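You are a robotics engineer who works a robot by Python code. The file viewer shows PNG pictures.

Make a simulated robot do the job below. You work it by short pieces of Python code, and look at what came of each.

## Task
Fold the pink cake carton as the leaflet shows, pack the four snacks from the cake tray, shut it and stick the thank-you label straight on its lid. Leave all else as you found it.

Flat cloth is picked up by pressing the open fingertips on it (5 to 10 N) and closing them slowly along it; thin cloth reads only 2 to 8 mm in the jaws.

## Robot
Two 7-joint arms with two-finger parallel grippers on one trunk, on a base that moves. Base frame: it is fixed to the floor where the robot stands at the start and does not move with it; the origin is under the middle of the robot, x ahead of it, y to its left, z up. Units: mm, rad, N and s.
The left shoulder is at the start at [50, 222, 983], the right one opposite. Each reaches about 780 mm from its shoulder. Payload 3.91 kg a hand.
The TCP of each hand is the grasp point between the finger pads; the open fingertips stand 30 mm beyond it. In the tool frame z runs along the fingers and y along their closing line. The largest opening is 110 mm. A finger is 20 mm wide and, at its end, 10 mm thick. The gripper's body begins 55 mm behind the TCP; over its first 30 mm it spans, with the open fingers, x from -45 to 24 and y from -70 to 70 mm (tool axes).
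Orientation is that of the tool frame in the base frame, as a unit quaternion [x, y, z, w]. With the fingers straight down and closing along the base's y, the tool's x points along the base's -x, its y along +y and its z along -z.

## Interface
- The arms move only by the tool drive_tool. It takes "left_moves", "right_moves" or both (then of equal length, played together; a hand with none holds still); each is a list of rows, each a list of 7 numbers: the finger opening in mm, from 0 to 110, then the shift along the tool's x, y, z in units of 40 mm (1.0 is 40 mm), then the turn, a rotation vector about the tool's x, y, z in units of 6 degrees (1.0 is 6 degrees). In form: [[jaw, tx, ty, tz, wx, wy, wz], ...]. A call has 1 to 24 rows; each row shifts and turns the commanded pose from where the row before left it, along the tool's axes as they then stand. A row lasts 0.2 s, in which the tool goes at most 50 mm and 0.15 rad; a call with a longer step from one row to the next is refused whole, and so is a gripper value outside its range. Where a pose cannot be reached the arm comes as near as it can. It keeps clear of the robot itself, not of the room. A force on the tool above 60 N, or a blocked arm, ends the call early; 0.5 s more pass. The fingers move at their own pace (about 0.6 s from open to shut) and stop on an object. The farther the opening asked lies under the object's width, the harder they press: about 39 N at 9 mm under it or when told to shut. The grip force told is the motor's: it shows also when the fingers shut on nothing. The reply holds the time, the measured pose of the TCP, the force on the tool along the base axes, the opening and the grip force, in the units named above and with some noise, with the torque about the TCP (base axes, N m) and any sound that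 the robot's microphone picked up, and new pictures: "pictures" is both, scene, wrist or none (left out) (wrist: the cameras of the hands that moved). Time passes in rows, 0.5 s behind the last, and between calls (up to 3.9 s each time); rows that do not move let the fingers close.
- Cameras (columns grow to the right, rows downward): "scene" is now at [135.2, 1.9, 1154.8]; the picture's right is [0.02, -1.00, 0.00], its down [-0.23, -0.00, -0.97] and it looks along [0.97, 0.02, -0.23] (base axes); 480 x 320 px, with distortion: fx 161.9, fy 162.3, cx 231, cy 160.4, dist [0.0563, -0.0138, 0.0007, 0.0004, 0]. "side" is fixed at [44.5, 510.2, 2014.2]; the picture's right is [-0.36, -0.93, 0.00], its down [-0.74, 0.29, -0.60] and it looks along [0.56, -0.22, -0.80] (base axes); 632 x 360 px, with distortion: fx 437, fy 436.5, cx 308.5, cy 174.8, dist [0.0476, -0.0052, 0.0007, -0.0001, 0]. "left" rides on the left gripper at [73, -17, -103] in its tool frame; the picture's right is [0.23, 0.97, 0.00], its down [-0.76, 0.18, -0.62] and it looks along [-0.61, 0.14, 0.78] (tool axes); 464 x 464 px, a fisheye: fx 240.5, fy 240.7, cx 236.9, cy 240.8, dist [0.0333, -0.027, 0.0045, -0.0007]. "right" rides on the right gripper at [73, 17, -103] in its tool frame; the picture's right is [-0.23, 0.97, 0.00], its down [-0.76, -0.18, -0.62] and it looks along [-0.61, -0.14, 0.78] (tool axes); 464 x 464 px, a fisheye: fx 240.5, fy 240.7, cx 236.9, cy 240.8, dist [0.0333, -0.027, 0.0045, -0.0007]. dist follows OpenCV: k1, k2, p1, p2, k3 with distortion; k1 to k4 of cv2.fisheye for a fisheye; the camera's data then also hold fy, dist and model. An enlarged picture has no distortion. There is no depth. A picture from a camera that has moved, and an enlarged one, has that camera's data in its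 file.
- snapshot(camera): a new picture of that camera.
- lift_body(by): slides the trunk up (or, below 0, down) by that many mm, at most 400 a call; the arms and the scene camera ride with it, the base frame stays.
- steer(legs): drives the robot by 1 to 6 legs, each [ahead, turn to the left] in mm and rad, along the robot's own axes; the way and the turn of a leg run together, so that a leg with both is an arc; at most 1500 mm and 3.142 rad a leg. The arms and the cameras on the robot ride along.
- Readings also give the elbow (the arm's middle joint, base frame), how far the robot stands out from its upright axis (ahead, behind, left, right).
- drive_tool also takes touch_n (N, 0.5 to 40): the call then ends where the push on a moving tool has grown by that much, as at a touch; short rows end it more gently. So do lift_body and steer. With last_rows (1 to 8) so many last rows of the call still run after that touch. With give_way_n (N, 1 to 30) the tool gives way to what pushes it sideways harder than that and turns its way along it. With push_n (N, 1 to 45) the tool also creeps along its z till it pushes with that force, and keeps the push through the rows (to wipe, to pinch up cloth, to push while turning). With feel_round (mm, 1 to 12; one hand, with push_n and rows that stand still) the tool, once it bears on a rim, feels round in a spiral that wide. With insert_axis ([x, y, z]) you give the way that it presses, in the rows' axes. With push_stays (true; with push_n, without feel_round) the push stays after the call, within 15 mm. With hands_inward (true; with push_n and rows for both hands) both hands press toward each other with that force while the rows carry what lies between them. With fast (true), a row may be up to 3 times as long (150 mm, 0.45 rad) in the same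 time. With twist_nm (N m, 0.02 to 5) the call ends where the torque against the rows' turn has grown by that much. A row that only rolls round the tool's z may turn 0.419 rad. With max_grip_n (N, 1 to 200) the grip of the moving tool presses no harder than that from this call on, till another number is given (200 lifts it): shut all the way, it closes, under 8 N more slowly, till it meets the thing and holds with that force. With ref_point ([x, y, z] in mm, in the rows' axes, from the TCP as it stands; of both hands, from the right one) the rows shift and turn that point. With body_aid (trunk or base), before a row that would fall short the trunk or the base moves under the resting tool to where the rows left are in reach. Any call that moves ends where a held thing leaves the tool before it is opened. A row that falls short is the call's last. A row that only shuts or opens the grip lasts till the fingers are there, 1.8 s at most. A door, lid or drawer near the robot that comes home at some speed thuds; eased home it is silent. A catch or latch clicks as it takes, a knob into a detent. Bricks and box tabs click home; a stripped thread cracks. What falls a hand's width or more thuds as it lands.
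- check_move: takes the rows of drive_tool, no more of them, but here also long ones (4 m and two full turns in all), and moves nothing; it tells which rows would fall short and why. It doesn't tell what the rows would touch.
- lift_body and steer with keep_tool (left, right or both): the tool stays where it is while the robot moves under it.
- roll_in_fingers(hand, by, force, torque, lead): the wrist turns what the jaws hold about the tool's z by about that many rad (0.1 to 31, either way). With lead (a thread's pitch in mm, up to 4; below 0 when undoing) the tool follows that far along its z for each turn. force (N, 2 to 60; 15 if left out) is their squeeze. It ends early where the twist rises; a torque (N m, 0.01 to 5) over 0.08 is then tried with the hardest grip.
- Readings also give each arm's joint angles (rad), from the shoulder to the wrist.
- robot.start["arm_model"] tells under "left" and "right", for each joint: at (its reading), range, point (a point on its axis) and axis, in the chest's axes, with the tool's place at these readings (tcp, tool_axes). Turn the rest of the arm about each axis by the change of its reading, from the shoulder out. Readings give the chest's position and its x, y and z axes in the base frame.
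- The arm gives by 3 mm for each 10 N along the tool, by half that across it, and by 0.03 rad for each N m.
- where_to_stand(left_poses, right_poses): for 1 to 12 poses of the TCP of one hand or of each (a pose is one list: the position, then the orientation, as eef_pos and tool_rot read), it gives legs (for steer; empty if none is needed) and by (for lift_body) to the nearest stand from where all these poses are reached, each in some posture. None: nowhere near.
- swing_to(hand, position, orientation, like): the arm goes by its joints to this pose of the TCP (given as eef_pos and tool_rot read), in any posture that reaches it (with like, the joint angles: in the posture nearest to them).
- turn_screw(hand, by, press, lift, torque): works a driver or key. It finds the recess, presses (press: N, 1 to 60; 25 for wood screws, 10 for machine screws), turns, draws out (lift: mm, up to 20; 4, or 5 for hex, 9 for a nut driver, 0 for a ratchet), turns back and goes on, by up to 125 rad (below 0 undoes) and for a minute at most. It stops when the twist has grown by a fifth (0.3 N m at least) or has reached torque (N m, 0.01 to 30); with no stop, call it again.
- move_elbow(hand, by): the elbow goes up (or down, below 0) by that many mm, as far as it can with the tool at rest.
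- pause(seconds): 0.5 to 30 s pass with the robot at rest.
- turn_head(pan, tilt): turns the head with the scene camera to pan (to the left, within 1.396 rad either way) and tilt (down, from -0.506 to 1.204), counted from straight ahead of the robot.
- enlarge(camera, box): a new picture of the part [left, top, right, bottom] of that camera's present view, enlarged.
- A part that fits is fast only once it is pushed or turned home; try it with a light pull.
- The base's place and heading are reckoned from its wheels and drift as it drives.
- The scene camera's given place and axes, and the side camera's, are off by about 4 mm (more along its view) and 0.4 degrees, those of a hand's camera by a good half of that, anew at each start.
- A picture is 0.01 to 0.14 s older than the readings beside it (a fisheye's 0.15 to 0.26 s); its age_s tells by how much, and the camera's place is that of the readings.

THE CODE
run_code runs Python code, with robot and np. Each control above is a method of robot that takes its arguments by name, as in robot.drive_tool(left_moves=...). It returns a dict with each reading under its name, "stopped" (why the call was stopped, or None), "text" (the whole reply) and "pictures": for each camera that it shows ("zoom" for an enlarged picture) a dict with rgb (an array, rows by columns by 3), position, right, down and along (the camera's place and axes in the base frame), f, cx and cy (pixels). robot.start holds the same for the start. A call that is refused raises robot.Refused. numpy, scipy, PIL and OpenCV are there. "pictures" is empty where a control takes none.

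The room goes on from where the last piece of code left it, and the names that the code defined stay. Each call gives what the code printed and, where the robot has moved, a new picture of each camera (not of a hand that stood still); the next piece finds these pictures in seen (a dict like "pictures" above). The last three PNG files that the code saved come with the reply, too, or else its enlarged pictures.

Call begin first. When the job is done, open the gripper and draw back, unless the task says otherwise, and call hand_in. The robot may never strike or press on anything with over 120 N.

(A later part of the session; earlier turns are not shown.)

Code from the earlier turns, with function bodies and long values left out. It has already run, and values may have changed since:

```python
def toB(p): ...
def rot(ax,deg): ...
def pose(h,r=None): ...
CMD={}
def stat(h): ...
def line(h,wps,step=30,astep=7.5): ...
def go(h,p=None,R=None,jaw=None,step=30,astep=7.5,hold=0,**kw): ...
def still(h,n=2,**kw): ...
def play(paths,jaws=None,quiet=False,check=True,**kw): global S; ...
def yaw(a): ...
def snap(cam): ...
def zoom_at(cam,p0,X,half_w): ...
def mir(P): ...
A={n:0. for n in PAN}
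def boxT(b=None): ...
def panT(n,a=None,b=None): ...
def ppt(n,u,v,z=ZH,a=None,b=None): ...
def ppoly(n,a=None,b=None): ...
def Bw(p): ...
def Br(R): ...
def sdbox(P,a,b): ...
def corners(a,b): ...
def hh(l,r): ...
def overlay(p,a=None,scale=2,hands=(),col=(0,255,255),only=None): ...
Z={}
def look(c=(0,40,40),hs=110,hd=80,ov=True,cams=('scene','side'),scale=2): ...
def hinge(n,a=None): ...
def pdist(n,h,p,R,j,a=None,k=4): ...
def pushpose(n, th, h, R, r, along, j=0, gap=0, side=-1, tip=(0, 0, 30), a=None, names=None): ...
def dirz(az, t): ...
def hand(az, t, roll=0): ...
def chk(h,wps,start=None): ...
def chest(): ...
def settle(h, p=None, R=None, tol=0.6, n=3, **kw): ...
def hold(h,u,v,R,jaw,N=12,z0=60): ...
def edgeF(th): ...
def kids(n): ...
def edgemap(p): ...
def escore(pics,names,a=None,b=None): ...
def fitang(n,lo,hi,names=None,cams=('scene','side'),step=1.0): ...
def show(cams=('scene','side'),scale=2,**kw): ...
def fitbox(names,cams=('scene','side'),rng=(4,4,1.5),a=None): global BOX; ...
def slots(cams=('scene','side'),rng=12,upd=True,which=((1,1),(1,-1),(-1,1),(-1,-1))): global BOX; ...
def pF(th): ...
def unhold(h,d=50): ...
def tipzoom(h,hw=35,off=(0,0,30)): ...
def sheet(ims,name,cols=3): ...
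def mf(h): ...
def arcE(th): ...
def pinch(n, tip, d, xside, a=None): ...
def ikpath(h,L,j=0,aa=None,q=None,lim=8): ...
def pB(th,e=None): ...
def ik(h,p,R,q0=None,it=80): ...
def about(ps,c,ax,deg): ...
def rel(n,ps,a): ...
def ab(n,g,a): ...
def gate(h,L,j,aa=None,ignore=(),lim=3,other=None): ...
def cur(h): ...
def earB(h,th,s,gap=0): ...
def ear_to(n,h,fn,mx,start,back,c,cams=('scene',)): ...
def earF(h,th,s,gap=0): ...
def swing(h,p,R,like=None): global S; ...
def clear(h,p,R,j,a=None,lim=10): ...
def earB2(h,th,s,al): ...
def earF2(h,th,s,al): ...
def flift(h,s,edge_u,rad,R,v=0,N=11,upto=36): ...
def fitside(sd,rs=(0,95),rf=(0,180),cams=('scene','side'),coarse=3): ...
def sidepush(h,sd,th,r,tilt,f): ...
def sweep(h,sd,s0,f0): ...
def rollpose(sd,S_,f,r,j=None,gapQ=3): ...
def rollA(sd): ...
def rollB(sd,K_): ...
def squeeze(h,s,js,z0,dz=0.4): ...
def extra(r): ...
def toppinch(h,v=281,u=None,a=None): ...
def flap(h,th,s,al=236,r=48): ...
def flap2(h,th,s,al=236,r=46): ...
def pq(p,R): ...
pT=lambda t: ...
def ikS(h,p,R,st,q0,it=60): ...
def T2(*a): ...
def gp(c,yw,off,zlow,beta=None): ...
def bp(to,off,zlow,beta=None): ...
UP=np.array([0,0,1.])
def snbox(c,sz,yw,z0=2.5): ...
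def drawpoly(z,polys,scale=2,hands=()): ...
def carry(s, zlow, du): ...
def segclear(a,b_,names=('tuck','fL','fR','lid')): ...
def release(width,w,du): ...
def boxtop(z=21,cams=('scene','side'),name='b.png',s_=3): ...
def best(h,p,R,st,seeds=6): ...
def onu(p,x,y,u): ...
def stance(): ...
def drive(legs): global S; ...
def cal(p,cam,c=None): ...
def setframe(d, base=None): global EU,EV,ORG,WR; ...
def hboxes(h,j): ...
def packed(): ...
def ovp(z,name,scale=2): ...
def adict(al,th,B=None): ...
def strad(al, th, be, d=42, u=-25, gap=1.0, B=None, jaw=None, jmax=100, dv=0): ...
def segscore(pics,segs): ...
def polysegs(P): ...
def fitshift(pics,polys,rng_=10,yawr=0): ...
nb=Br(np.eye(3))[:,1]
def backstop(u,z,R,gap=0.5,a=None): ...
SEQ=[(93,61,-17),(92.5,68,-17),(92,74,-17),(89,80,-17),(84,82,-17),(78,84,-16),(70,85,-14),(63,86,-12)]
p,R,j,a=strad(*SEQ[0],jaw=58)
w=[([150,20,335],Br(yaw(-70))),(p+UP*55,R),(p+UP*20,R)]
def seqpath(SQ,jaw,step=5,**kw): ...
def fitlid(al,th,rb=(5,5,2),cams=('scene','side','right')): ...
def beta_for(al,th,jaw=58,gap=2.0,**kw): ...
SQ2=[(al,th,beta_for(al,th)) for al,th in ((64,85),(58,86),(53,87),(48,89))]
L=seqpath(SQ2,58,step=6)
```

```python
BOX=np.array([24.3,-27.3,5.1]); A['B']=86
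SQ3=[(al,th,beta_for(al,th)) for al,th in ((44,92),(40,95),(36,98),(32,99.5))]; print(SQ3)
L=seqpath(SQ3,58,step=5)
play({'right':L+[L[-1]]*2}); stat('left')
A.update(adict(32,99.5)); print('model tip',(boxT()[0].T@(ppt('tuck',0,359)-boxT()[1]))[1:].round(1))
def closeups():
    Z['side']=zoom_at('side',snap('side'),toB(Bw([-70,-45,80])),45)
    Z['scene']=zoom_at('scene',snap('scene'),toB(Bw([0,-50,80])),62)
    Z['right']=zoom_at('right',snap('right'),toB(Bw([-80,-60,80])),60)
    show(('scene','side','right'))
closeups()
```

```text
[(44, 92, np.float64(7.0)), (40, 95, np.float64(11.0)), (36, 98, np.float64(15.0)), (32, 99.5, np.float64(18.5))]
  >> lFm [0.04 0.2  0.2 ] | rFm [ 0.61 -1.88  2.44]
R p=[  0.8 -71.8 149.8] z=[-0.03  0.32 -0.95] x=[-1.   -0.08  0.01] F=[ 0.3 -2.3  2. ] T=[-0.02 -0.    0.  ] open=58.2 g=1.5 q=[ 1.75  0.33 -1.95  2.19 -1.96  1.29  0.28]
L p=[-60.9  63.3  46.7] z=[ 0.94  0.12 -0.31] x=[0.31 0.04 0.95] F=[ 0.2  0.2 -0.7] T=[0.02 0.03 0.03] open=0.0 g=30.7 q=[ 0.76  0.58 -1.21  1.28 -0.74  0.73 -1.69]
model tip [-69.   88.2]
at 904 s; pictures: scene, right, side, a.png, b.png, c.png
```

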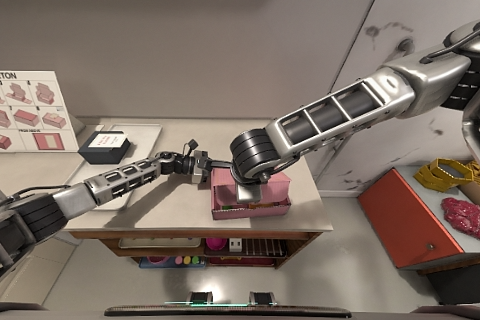

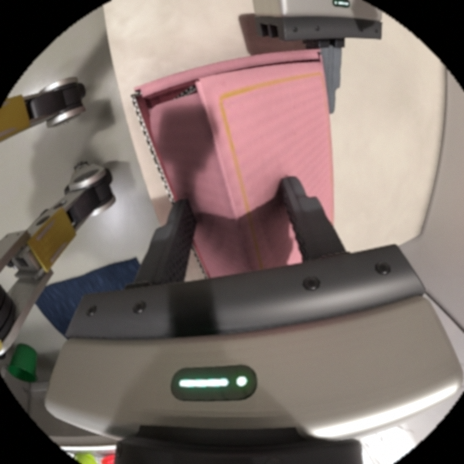

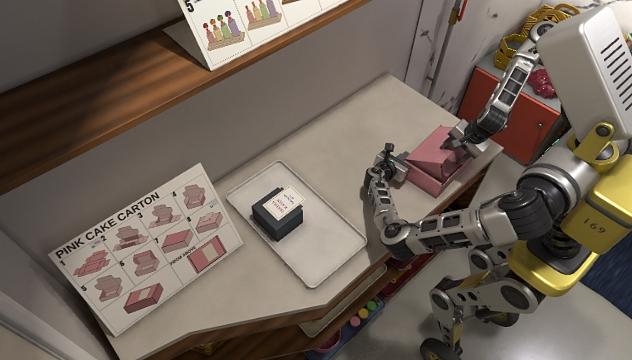

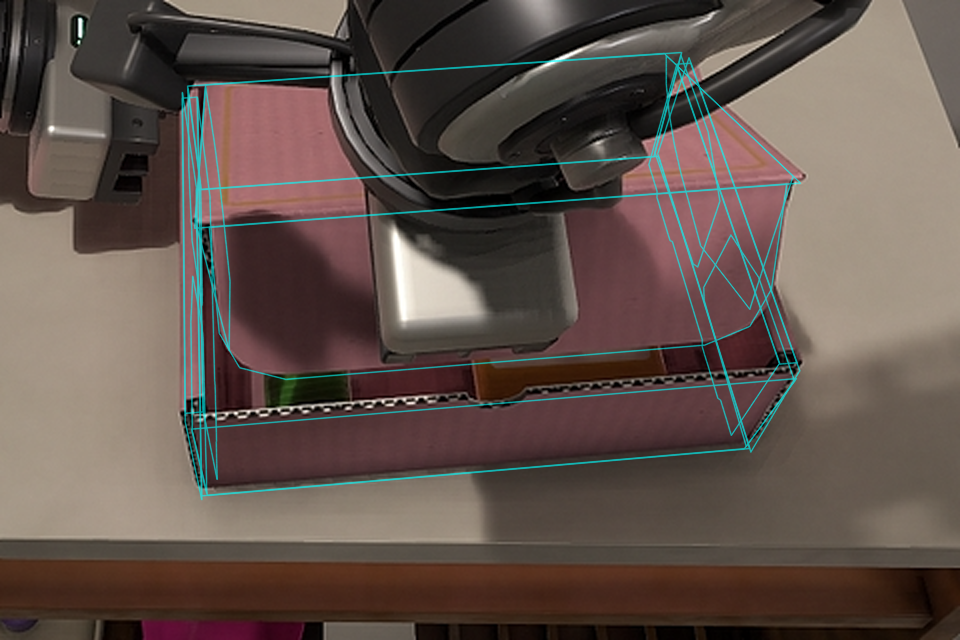

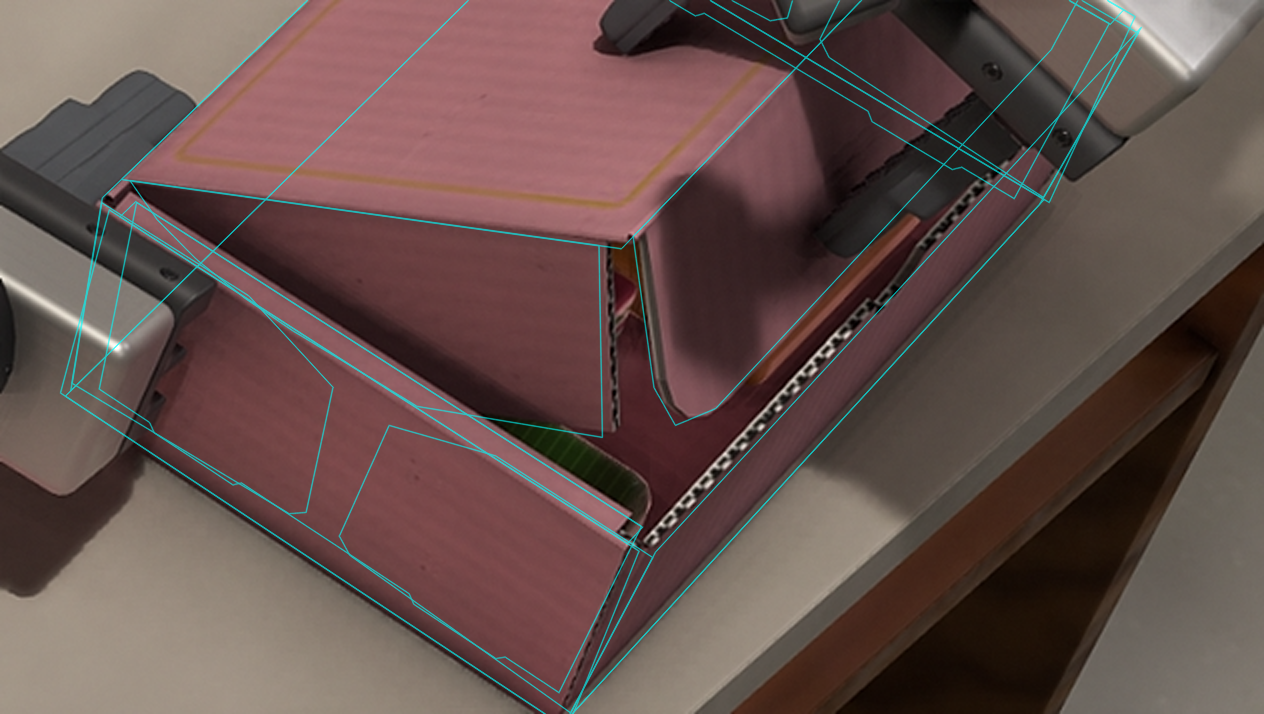

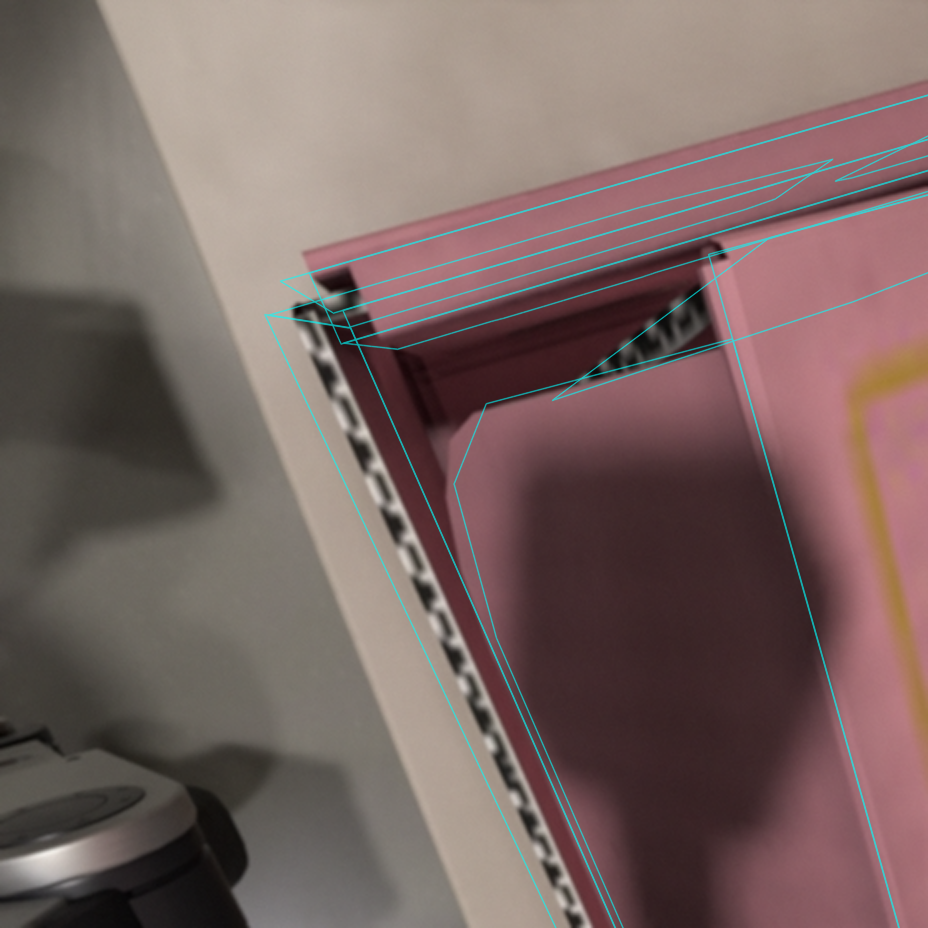

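```python
SQ4=[(al,th,beta_for(al,th)) for al,th in ((29,99.5),(26,99.5),(23,99.5))]; print(SQ4)
for al,th,be in SQ4:
    p,R,j,a=strad(al,th,be,jaw=58); print(clear('right',p,R,58,a,15))
L=seqpath(SQ4,58,step=3)
play({'right':L+[L[-1]]*2}); stat('left')
A.update(adict(23,99.5)); print('model tip',(boxT()[0].T@(ppt('tuck',0,359)-boxT()[1]))[1:].round(1))
closeups()
```

```text
[(29, 99.5, np.float64(21.5)), (26, 99.5, np.float64(24.5)), (23, 99.5, np.float64(27.5))]
{'lid': (2.4, 'tip+'), 'tuck': (1.1, 'tip-')}
{'lid': (2.4, 'tip+'), 'tuck': (1.1, 'tip-')}
{'F': (10.7, 'tip-'), 'lid': (2.4, 'tip+'), 'tuck': (1.1, 'tip-')}
  >> lFm [-0.39 -0.18 -0.1 ] | rFm [ 0.07 -0.46  1.98]
R p=[  1.7 -82.  130.1] z=[-0.04  0.47 -0.88] x=[-1.   -0.08  0.  ] F=[ 0.2 -0.6  3. ] T=[0.02 0.03 0.02] open=58.1 g=1.2 q=[ 1.69  0.27 -2.04  2.27 -2.23  1.37  0.5 ]
L p=[-60.8  63.3  46.6] z=[ 0.94  0.12 -0.31] x=[0.31 0.04 0.95] F=[ 1.2  1.4 -0.2] T=[ 0.02 -0.02  0.02] open=0.0 g=30.1 q=[ 0.76  0.58 -1.21  1.28 -0.74  0.73 -1.69]
model tip [-69.4  64.9]
at 906 s; pictures: scene, right, side, a.png, b.png, c.png
```

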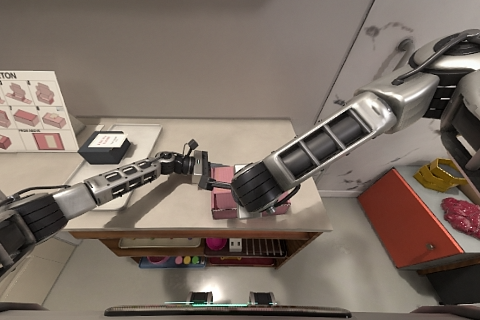

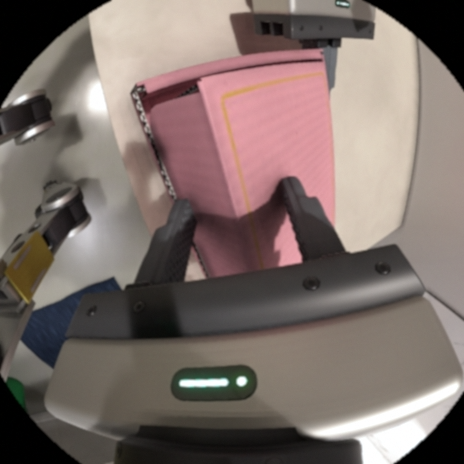

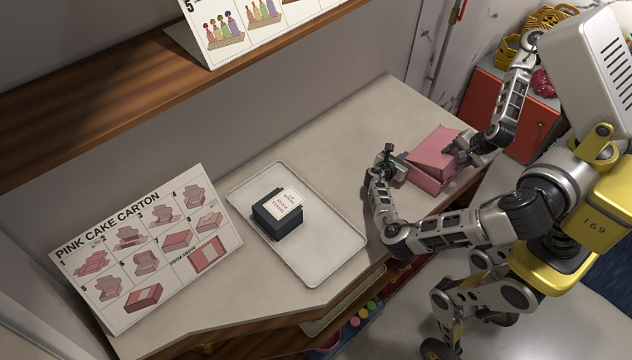

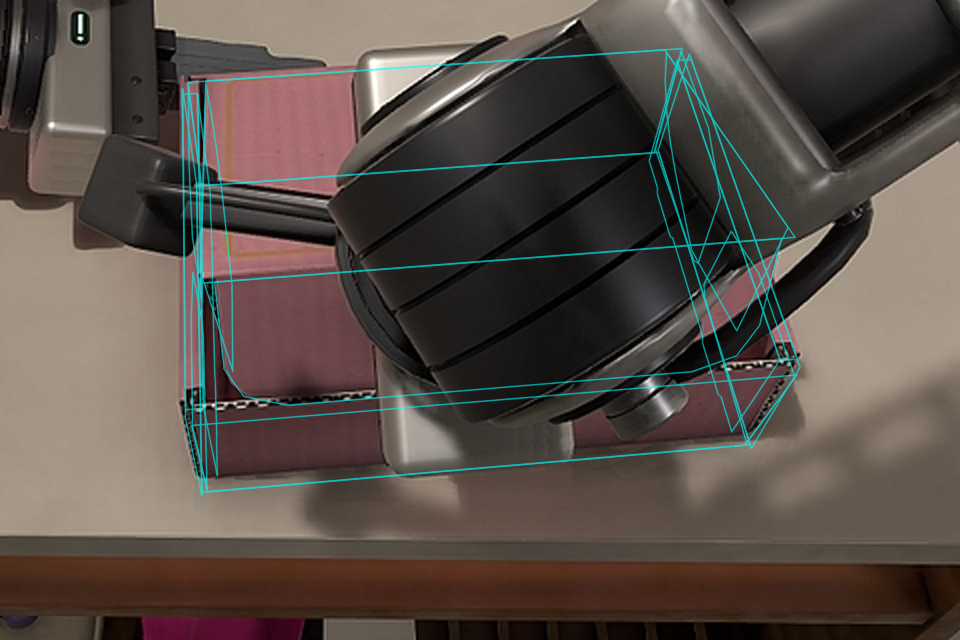

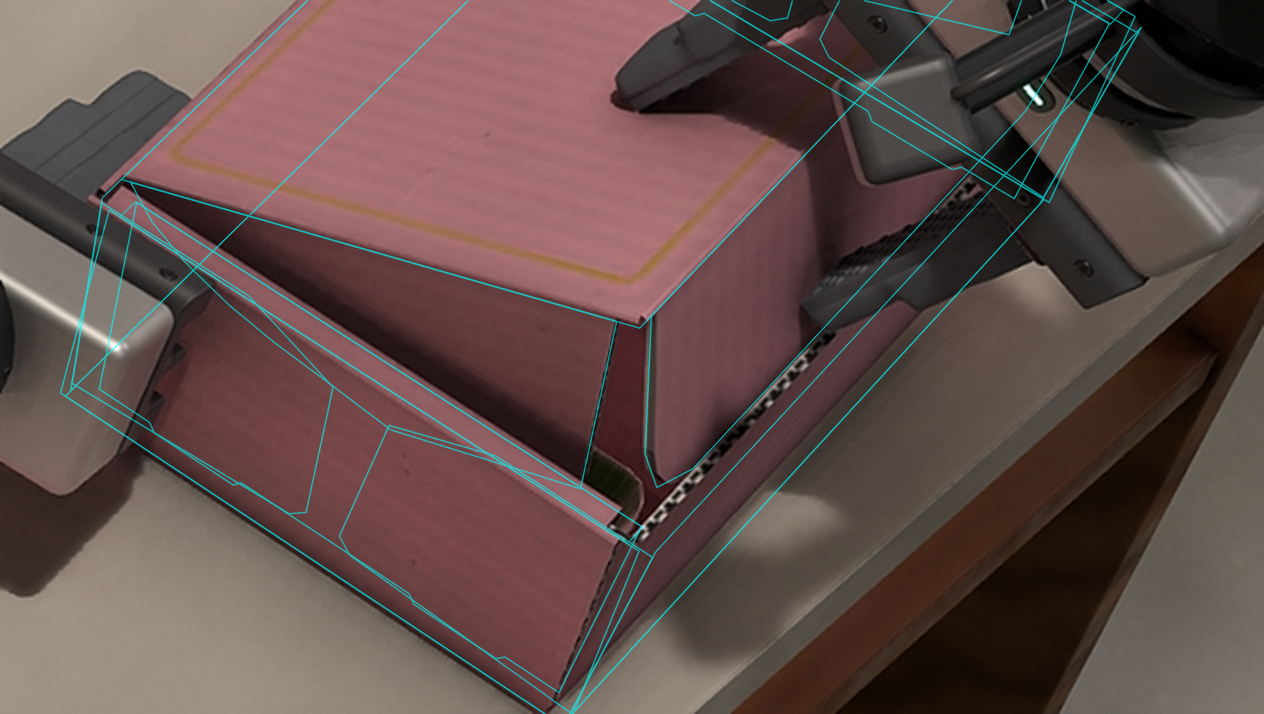

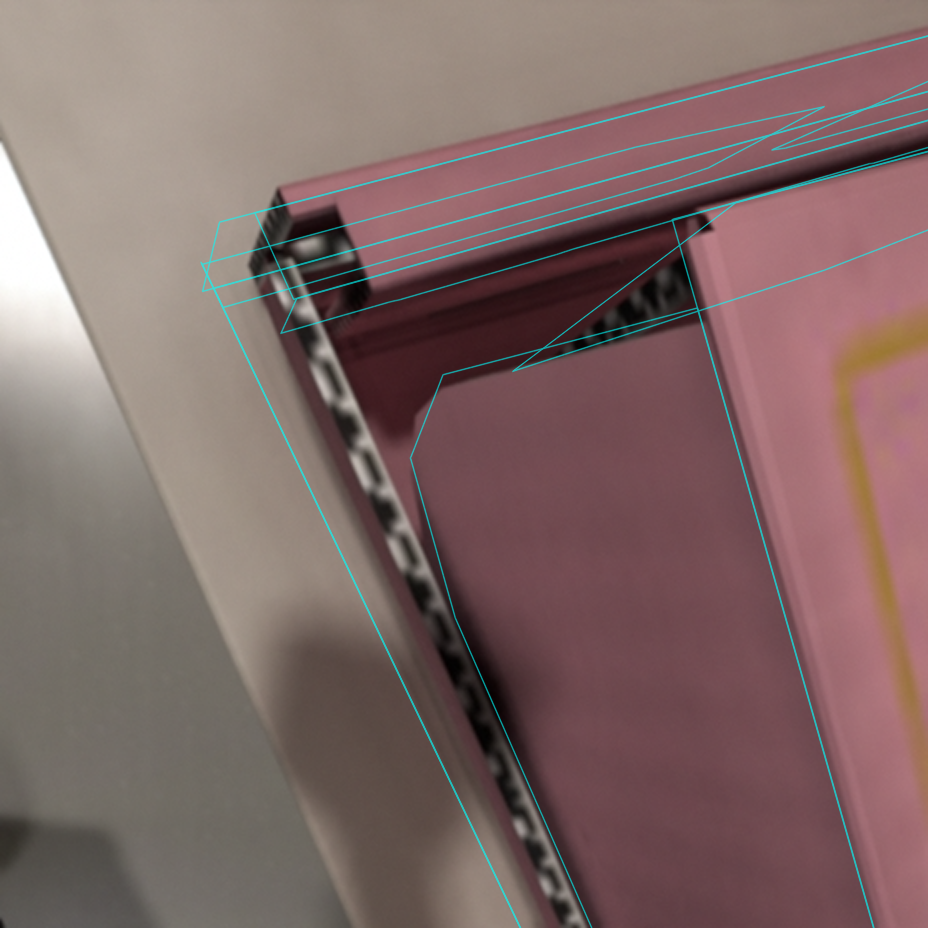

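```python
BOX=np.array([24.3,-22.5,5.0]); A['F']=89; A['B']=89; A.update(adict(23,99))
look((10,-20,70),70,60,cams=('side',))
fitbox(['F','SR','SL','TR','TL','floor'],cams=('scene','side','right'),rng=(2,2,1))
p,R=pose('right'); yb=R[:,1]*np.sign(R[:,1]@nb); P1=p+R[:,2]*30+yb*29
Rn,t=panT('lid'); Q=Rn.T@(P1-t); print('rear tip in lid coords',Q.round(1))
def lidpush(al,be,vf=Q[1],u=Q[0],jaw=58,dz=0):
    a=adict(al,90); R=Br(rot(np.array([1.,0,0]),be)@yaw(-90)); yb=R[:,1]*np.sign(R[:,1]@nb)
    P=ppt('lid',u,vf,0.3,a)+UP*(dz+10*max(0,np.sin(np.radians(-be-al))))
    return P-yb*jaw/2-R[:,2]*30,R
SQ5=[(22,26),(20.5,20),(18,13),(15,7),(11,2),(7,-2)]
for al,be in SQ5+[(0,-7)]:
    th=90+al*0.4-1; print(al,lidpush(al,be)[0].round(1),clear('right',*lidpush(al,be),58,adict(al,th),12))
L=line('right',[lidpush(*x) for x in SQ5],step=4,astep=3)
play({'right':L+[L[-1]]*2}); stat('left')
A.update(adict(7,91)); closeups()
```

```text
BOX [ 23.11 -23.25   4.72] 0.243
rear tip in lid coords [-26.2 249.1  -2.3]
22 [  1.8 -83.3 127.4] {'F': (8.7, 'tip-'), 'lid': (0.8, 'tip+'), 'tuck': (1.7, 'tip-')}
20.5 [  1.7 -82.6 129. ] {'lid': (0.7, 'tip+'), 'tuck': (5.3, 'tip-')}
18 [  1.6 -81.5 129.2] {'lid': (0.5, 'tip+'), 'tuck': (9.4, 'tip-')}
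15 [  1.5 -80.5 127.7] {'lid': (0.3, 'tip+')}
11 [  1.5 -79.8 123.5] {'lid': (0.1, 'tip+')}
7 [  1.4 -78.9 118.5] {'lid': (-0.1, 'tip+')}
0 [  1.2 -76.9 109.6] {'F': (11.2, 'tip-'), 'lid': (-0.3, 'tip+')}
  >> lFm [ 0.26 -0.25  0.03] | rFm [-0.01  0.42  2.23]
R p=[  0.2 -77.8 119.5] z=[-0.   -0.03 -1.  ] x=[-1.   -0.08  0.01] F=[ 1.7 -0.2  2.3] T=[ 0.08  0.01 -0.01] open=58.1 g=0.4 q=[ 1.62  0.33 -1.92  1.95 -1.62  1.24 -0.04]
L p=[-60.8  63.3  46.6] z=[ 0.94  0.12 -0.31] x=[0.31 0.04 0.95] F=[-0.1  0.7 -1. ] T=[-0.   -0.01  0.  ] open=0.0 g=30.4 q=[ 0.74  0.57 -1.21  1.26 -0.74  0.73 -1.71]
at 909 s; pictures: scene, right, side, a.png, b.png, c.png
```

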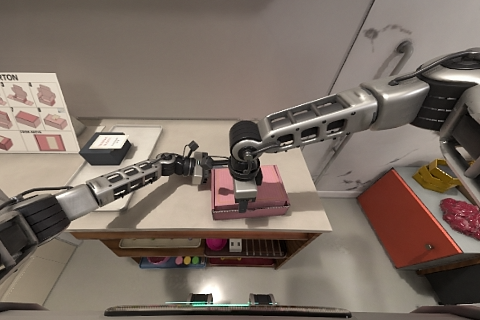

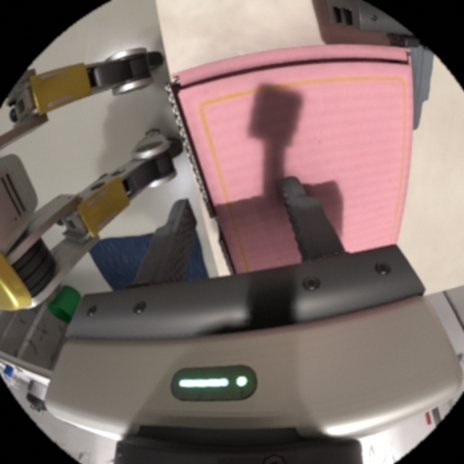

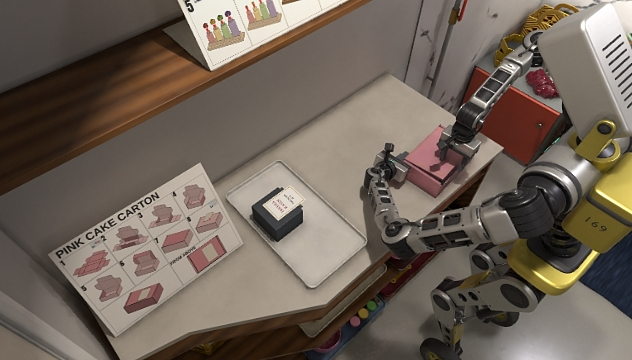

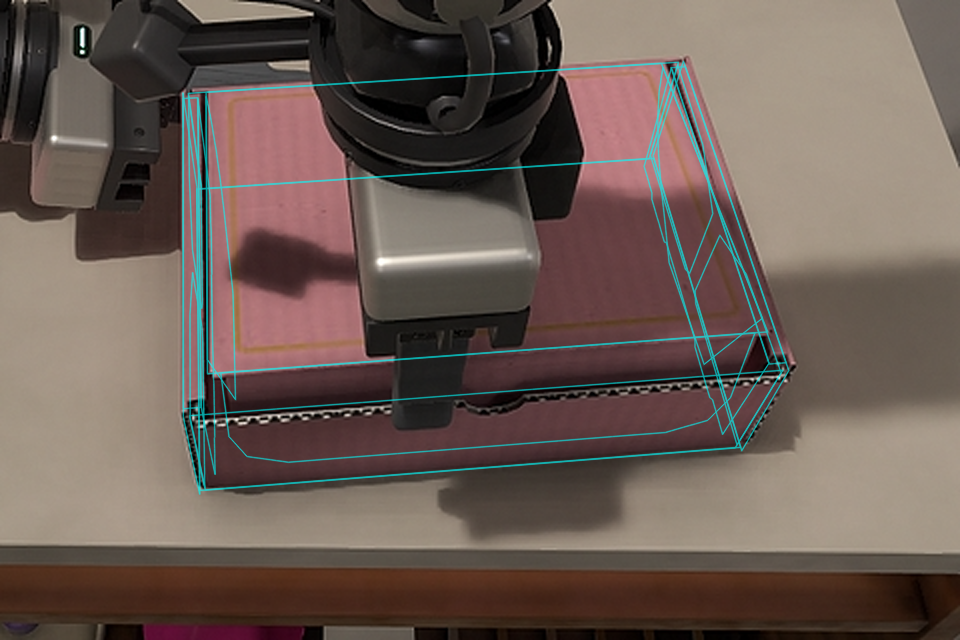

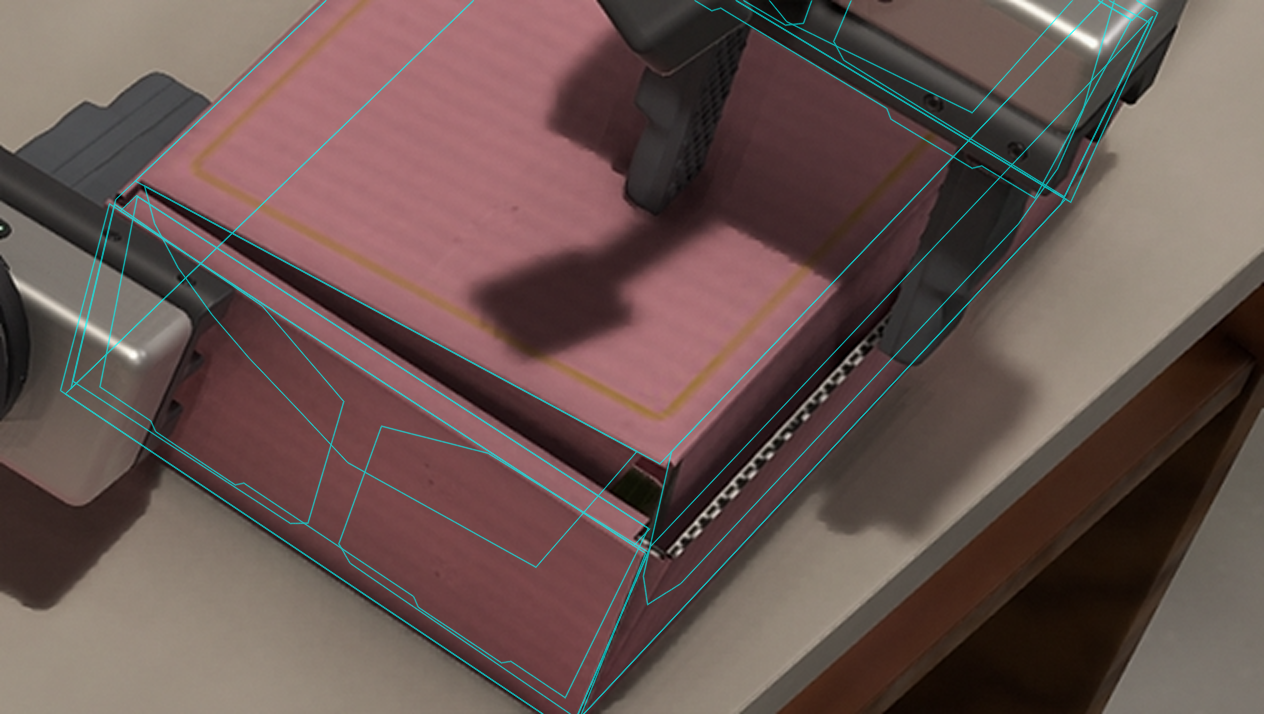

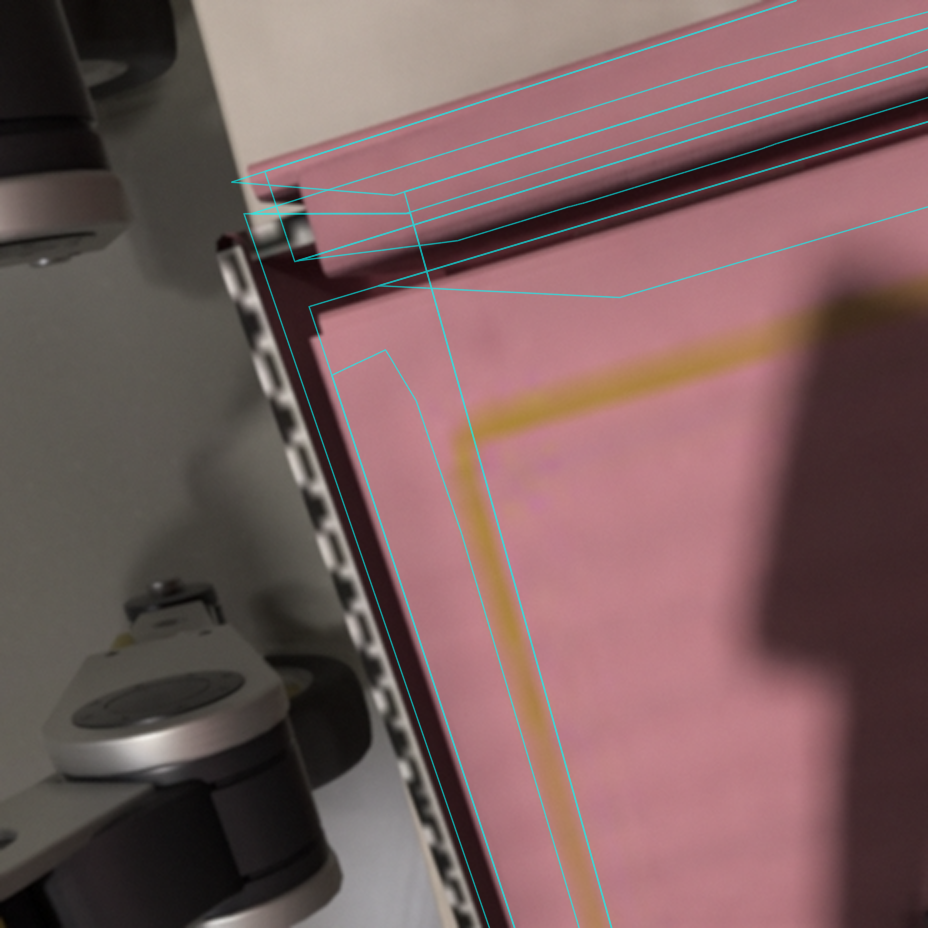

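```python
for al,be in ((4,-4),(2,-6),(0.5,-7),(-0.5,-7),(-1.3,-7)):
    go('right',*lidpush(al,be),step=2,astep=2,hold=3,quiet=True); f=mf('right'); print(al,pose('right')[0].round(1),f.round(2))
    if f[2]>7: break
A.update(adict(al,88)); closeups()
```

```text
>> lFm [-0.33 -0.07  0.34] | rFm [ 0.47 -0.69  2.23]
4 [ -1.4 -76.9 114.1] [ 0.47 -0.69  2.23]
  >> lFm [ 0.06 -0.28 -0.35] | rFm [ 0.24 -0.18  2.21]
2 [ -0.4 -77.  112.6] [ 0.24 -0.18  2.21]
  >> lFm [-0.16  0.03  0.1 ] | rFm [ 0.1  -0.25  1.76]
0.5 [ -0.9 -75.6 110.8] [ 0.1  -0.25  1.76]
  >> lFm [ 0.21 -0.07  0.08] | rFm [ 0.31 -0.32  1.58]
-0.5 [ -0.7 -75.5 108.6] [ 0.31 -0.32  1.58]
  >> lFm [-0.14  0.22  0.08] | rFm [ 0.12 -0.    1.46]
-1.3 [ -0.7 -74.8 107.6] [ 0.12 -0.    1.46]
at 914 s; pictures: scene, right, side, a.png, b.png, c.png
```

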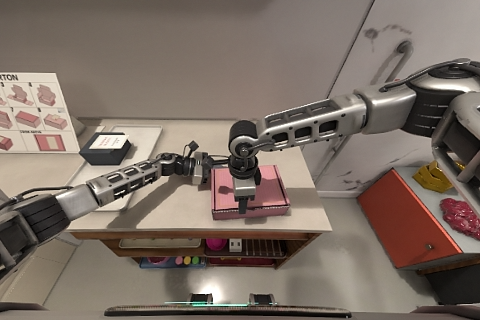

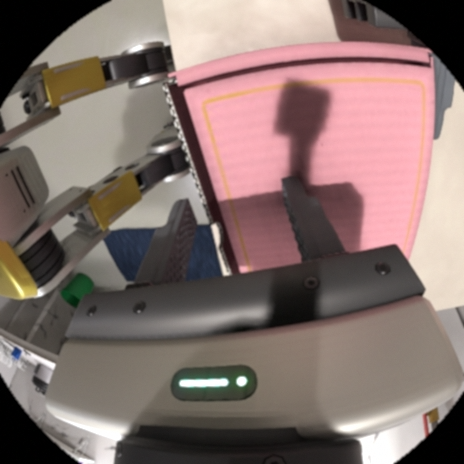

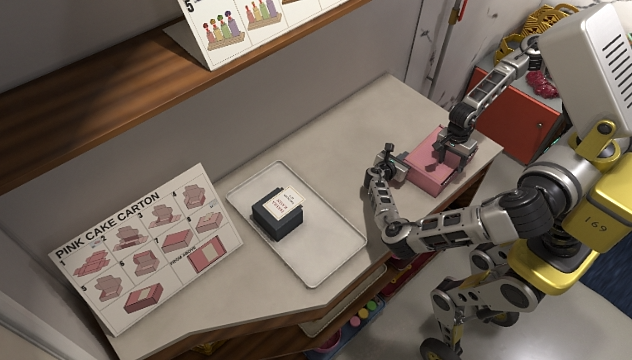

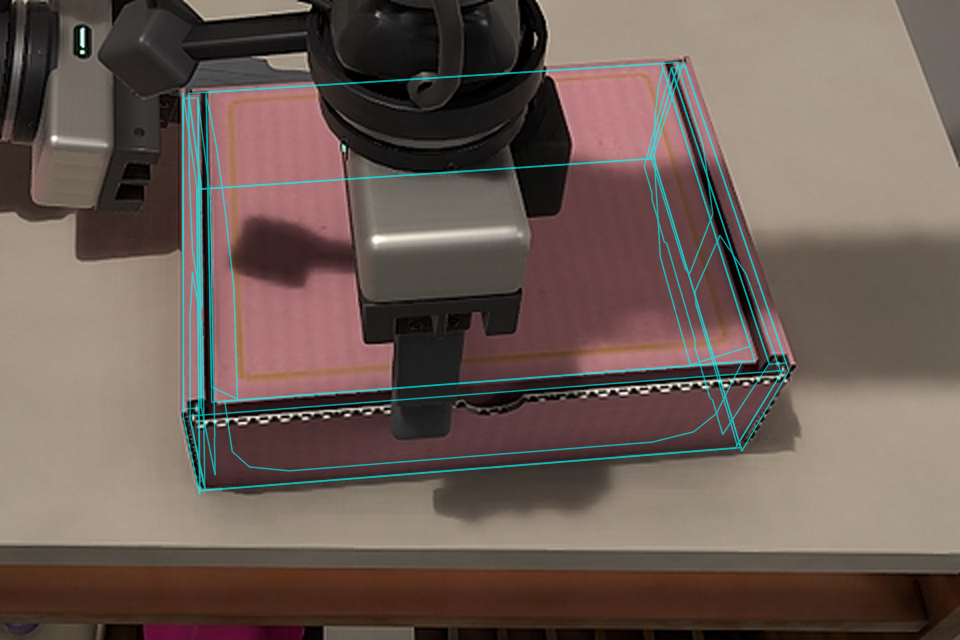

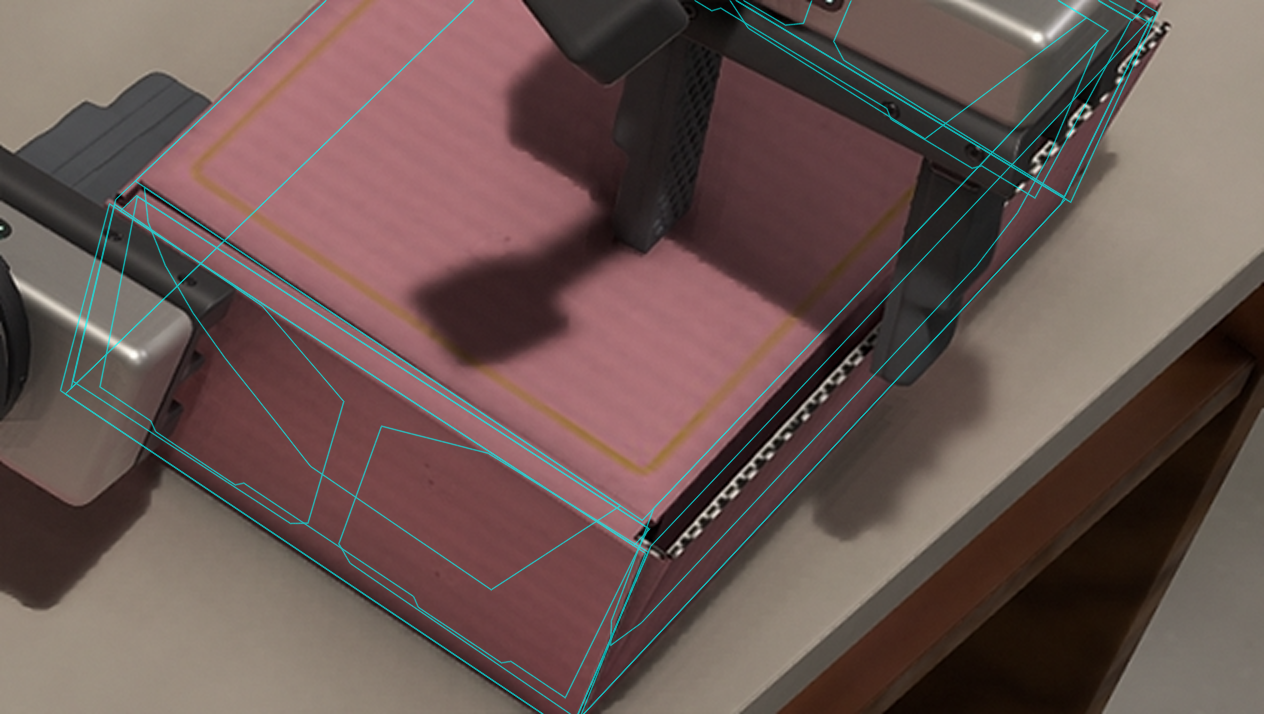

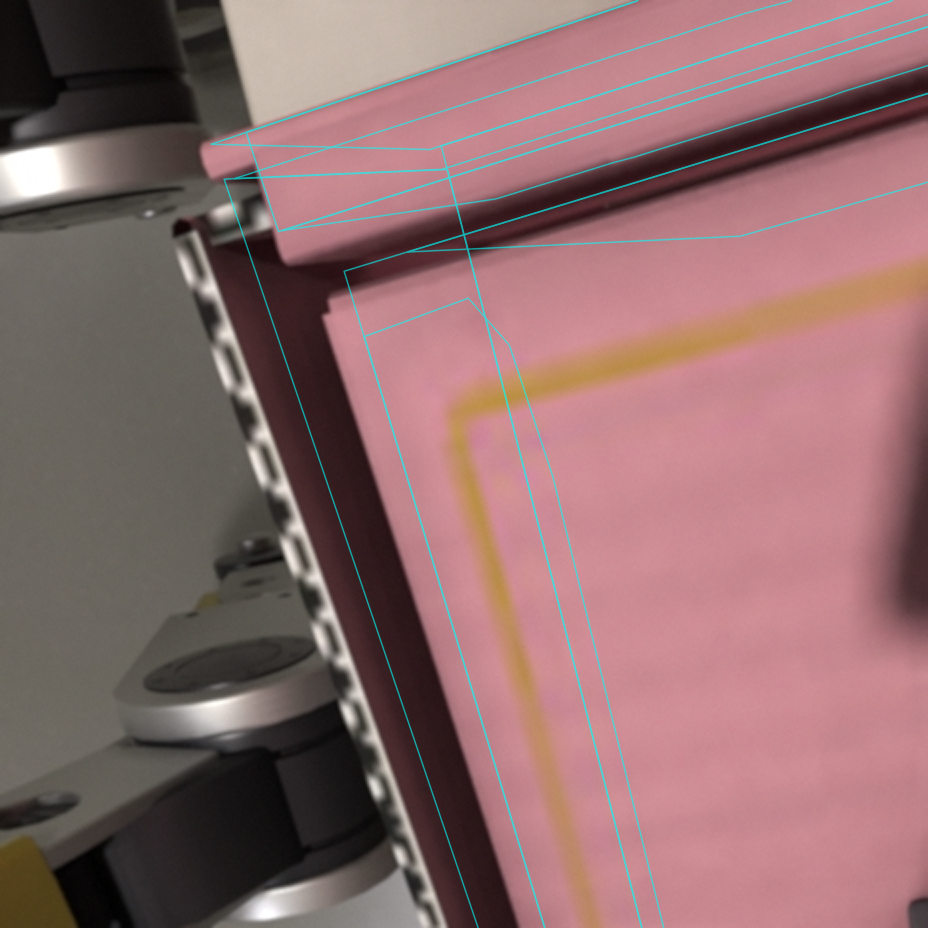

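```python
S=robot.pause(seconds=30); extra(S); print(mf('right'))
p,R=CMD['right']
for dz in (1.5,3,5,8,14):
    go('right',p+UP*dz,R,step=2,hold=3,quiet=True); print(dz,mf('right').round(2))
go('right',p+UP*45+[0,0,0],R)
A['F']=85; closeups()
fitang('lid',80,98,names=['lid'],cams=('scene','side','right'),step=0.5); print('alpha',180-A['B']-A['lid']); show(('scene','side','right'))
```

```text
>> lFm [-0.08  0.01  0.01] | rFm [ 0.07 -0.15  1.05]
[ 0.07 -0.15  1.05]
  >> lFm [-0.06  0.2  -0.18] | rFm [ 0.07  0.23 -0.13]
1.5 [ 0.07  0.23 -0.13]
  >> lFm [-0.05 -0.23 -0.07] | rFm [-0.08  0.02 -0.04]
3 [-0.08  0.02 -0.04]
  >> lFm [-0.05  0.24 -0.03] | rFm [ 0.31 -0.11  0.29]
5 [ 0.31 -0.11  0.29]
  >> lFm [-0.32  0.19 -0.35] | rFm [-0.14 -0.23 -0.07]
8 [-0.14 -0.23 -0.07]
  >> lFm [ 0.16 -0.3  -0.1 ] | rFm [-0.27  0.02 -0.07]
14 [-0.27  0.02 -0.07]
R p=[ -0.1 -75.8 151.7] z=[ 0.   -0.12 -0.99] x=[-1.   -0.08  0.01] F=[ 0.9 -0.  -0.2] T=[ 0.02 -0.01  0.04] open=58.1 g=0.1 q=[ 1.65  0.35 -1.84  1.91 -1.46  1.33 -0.13]
lid 92.5 score 0.367 median 0.283
alpha -1.5
at 950 s; pictures: scene, right, side, a.png, b.png, c.png
```

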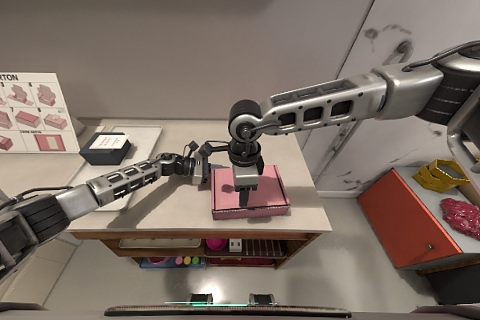

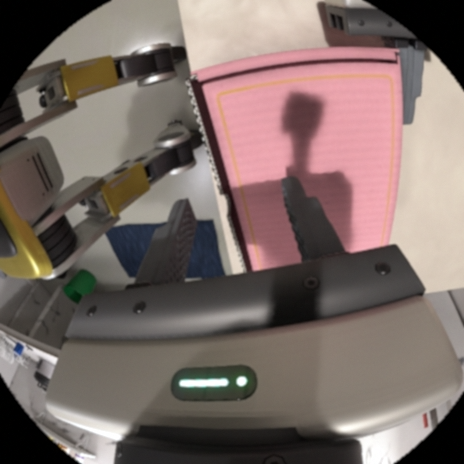

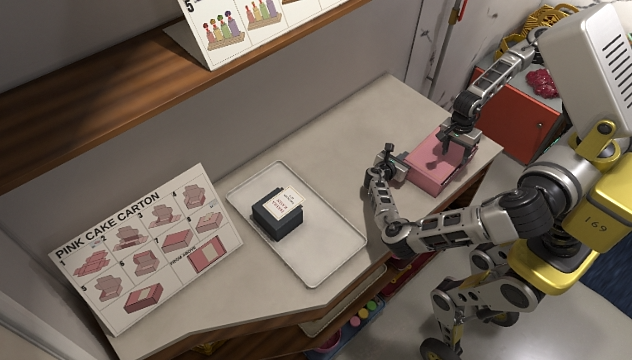

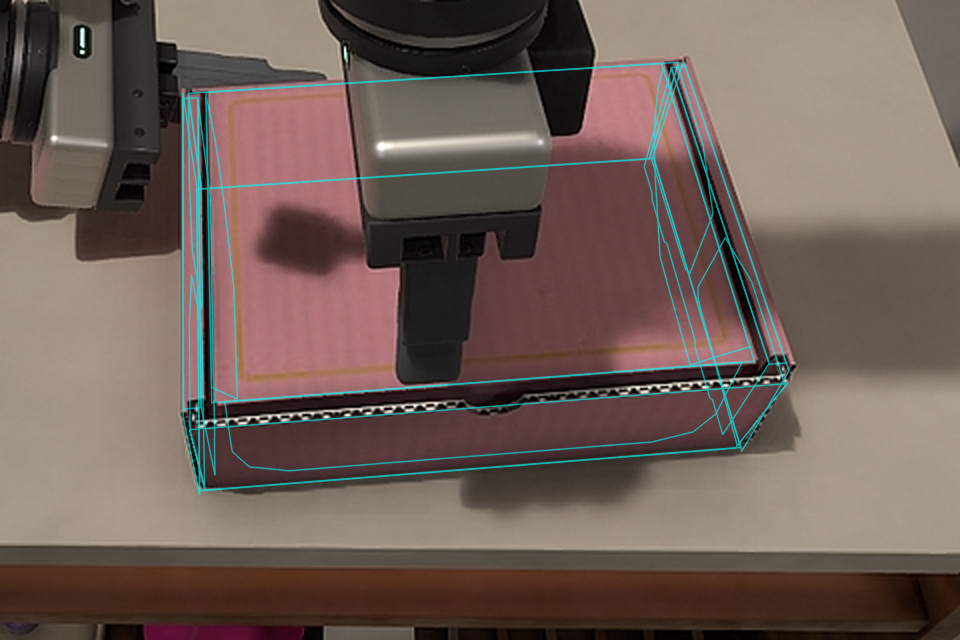

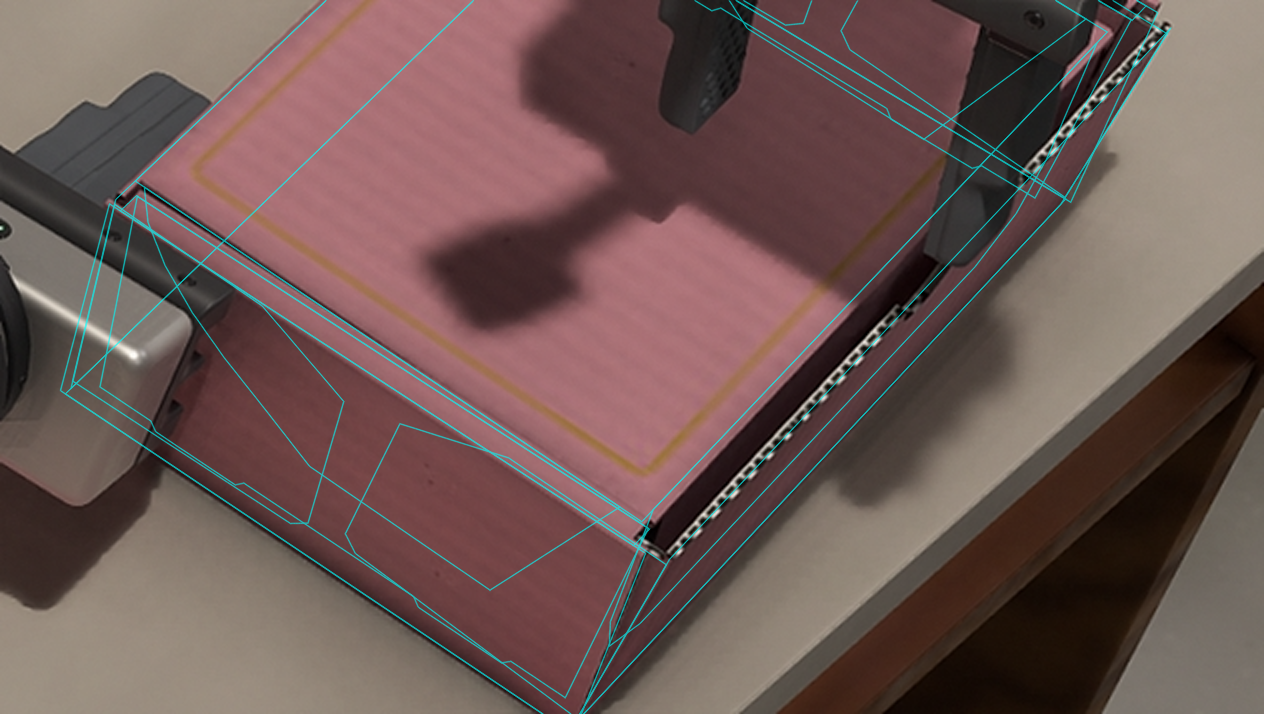

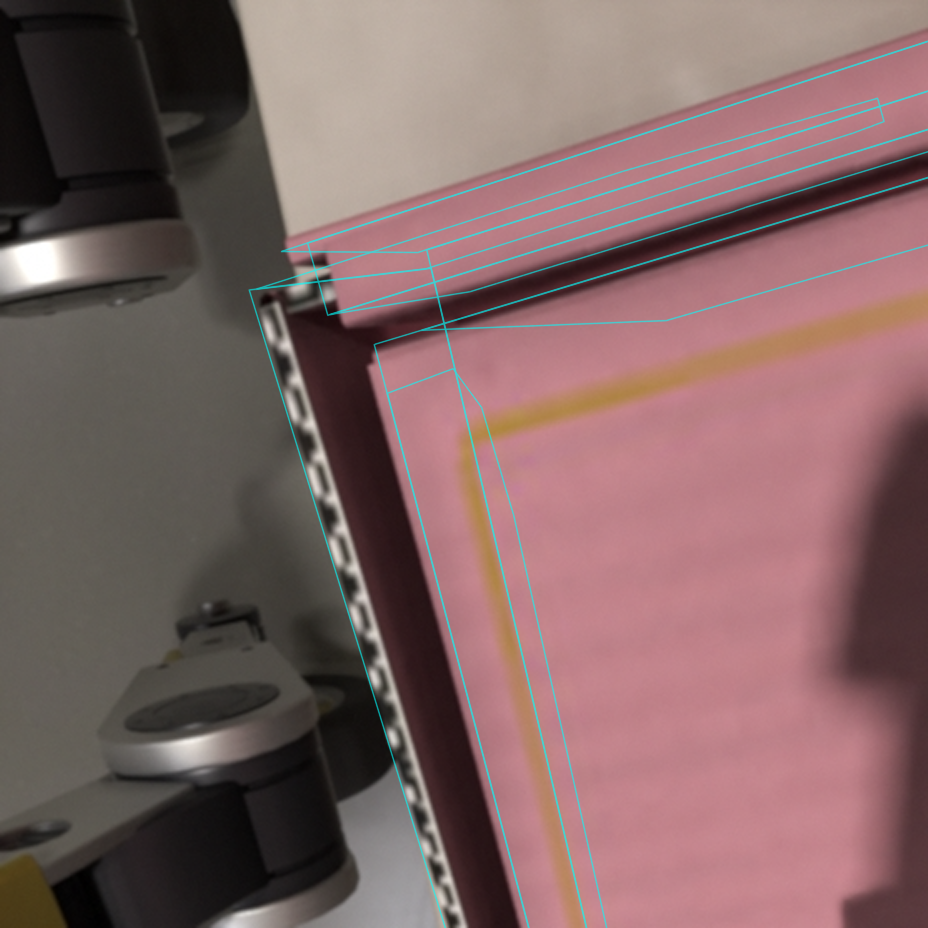

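```python
A['F']=86
R=Br(yaw(-90)); pf=Bw([-42,-105,86])
L=line('right',[(Bw([-42,-110,150]),R),(pf,R)],step=20); gate('right',L,0,other=cur('left'))
play({'right':L[:len(L)]},{'right':0},check=True)
settle('right',Bw([-42,-97,86]),R,n=1)
go('right',Bw([-42,-76,86]),R,step=1.0,touch_n=7); 
still('right',4); print('finger face v',(boxT()[0].T@(pose('right')[0]-boxT()[1]))[1]+10, mf('left'))
closeups()
```

```text
clear {'hand': (94.4, 'rail', 'rail', 7), 'F': (14.6, 'fin+', 7)}
R p=[ -11.7 -129.8   84.6] z=[ 0.  0. -1.] x=[-1.   -0.08 -0.  ] F=[ 0.5 -0.5  0.3] T=[ 0.01 -0.01  0.02] open=0.0 g=26.9 q=[ 1.55  0.25 -2.    2.06 -1.8   1.21  0.21]
R p=[ -12.7 -124.    86.2] z=[-0.  0. -1.] x=[-1.   -0.08  0.  ] F=[ 0.4 -0.4  0.2] T=[-0.01  0.    0.01] open=0.0 g=26.2 q=[ 1.57  0.26 -1.98  2.06 -1.78  1.21  0.18]
  >> heard: click, click
R p=[ -11.  -104.    86.4] z=[ 0.01 -0.   -1.  ] x=[-1.   -0.09 -0.  ] F=[ 1.5 -4.7  0.9] T=[-0.08 -0.07  0.02] open=0.0 g=26.3 q=[ 1.57  0.27 -1.97  2.   -1.74  1.21  0.09]
  >> lFm [-1.37  3.43 -0.8 ] | rFm [ 2.39 -4.65  0.77]
R p=[ -11.1 -103.9   86.4] z=[ 0.01 -0.   -1.  ] x=[-1.   -0.09 -0.  ] F=[ 2.2 -3.5  1.9] T=[-0.08 -0.01  0.02] open=0.0 g=26.3 q=[ 1.57  0.27 -1.97  2.   -1.74  1.21  0.09]
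finger face v -67.57164147398314 [-1.37  3.43 -0.8 ]
at 959 s; pictures: scene, right, side, a.png, b.png, c.png
```

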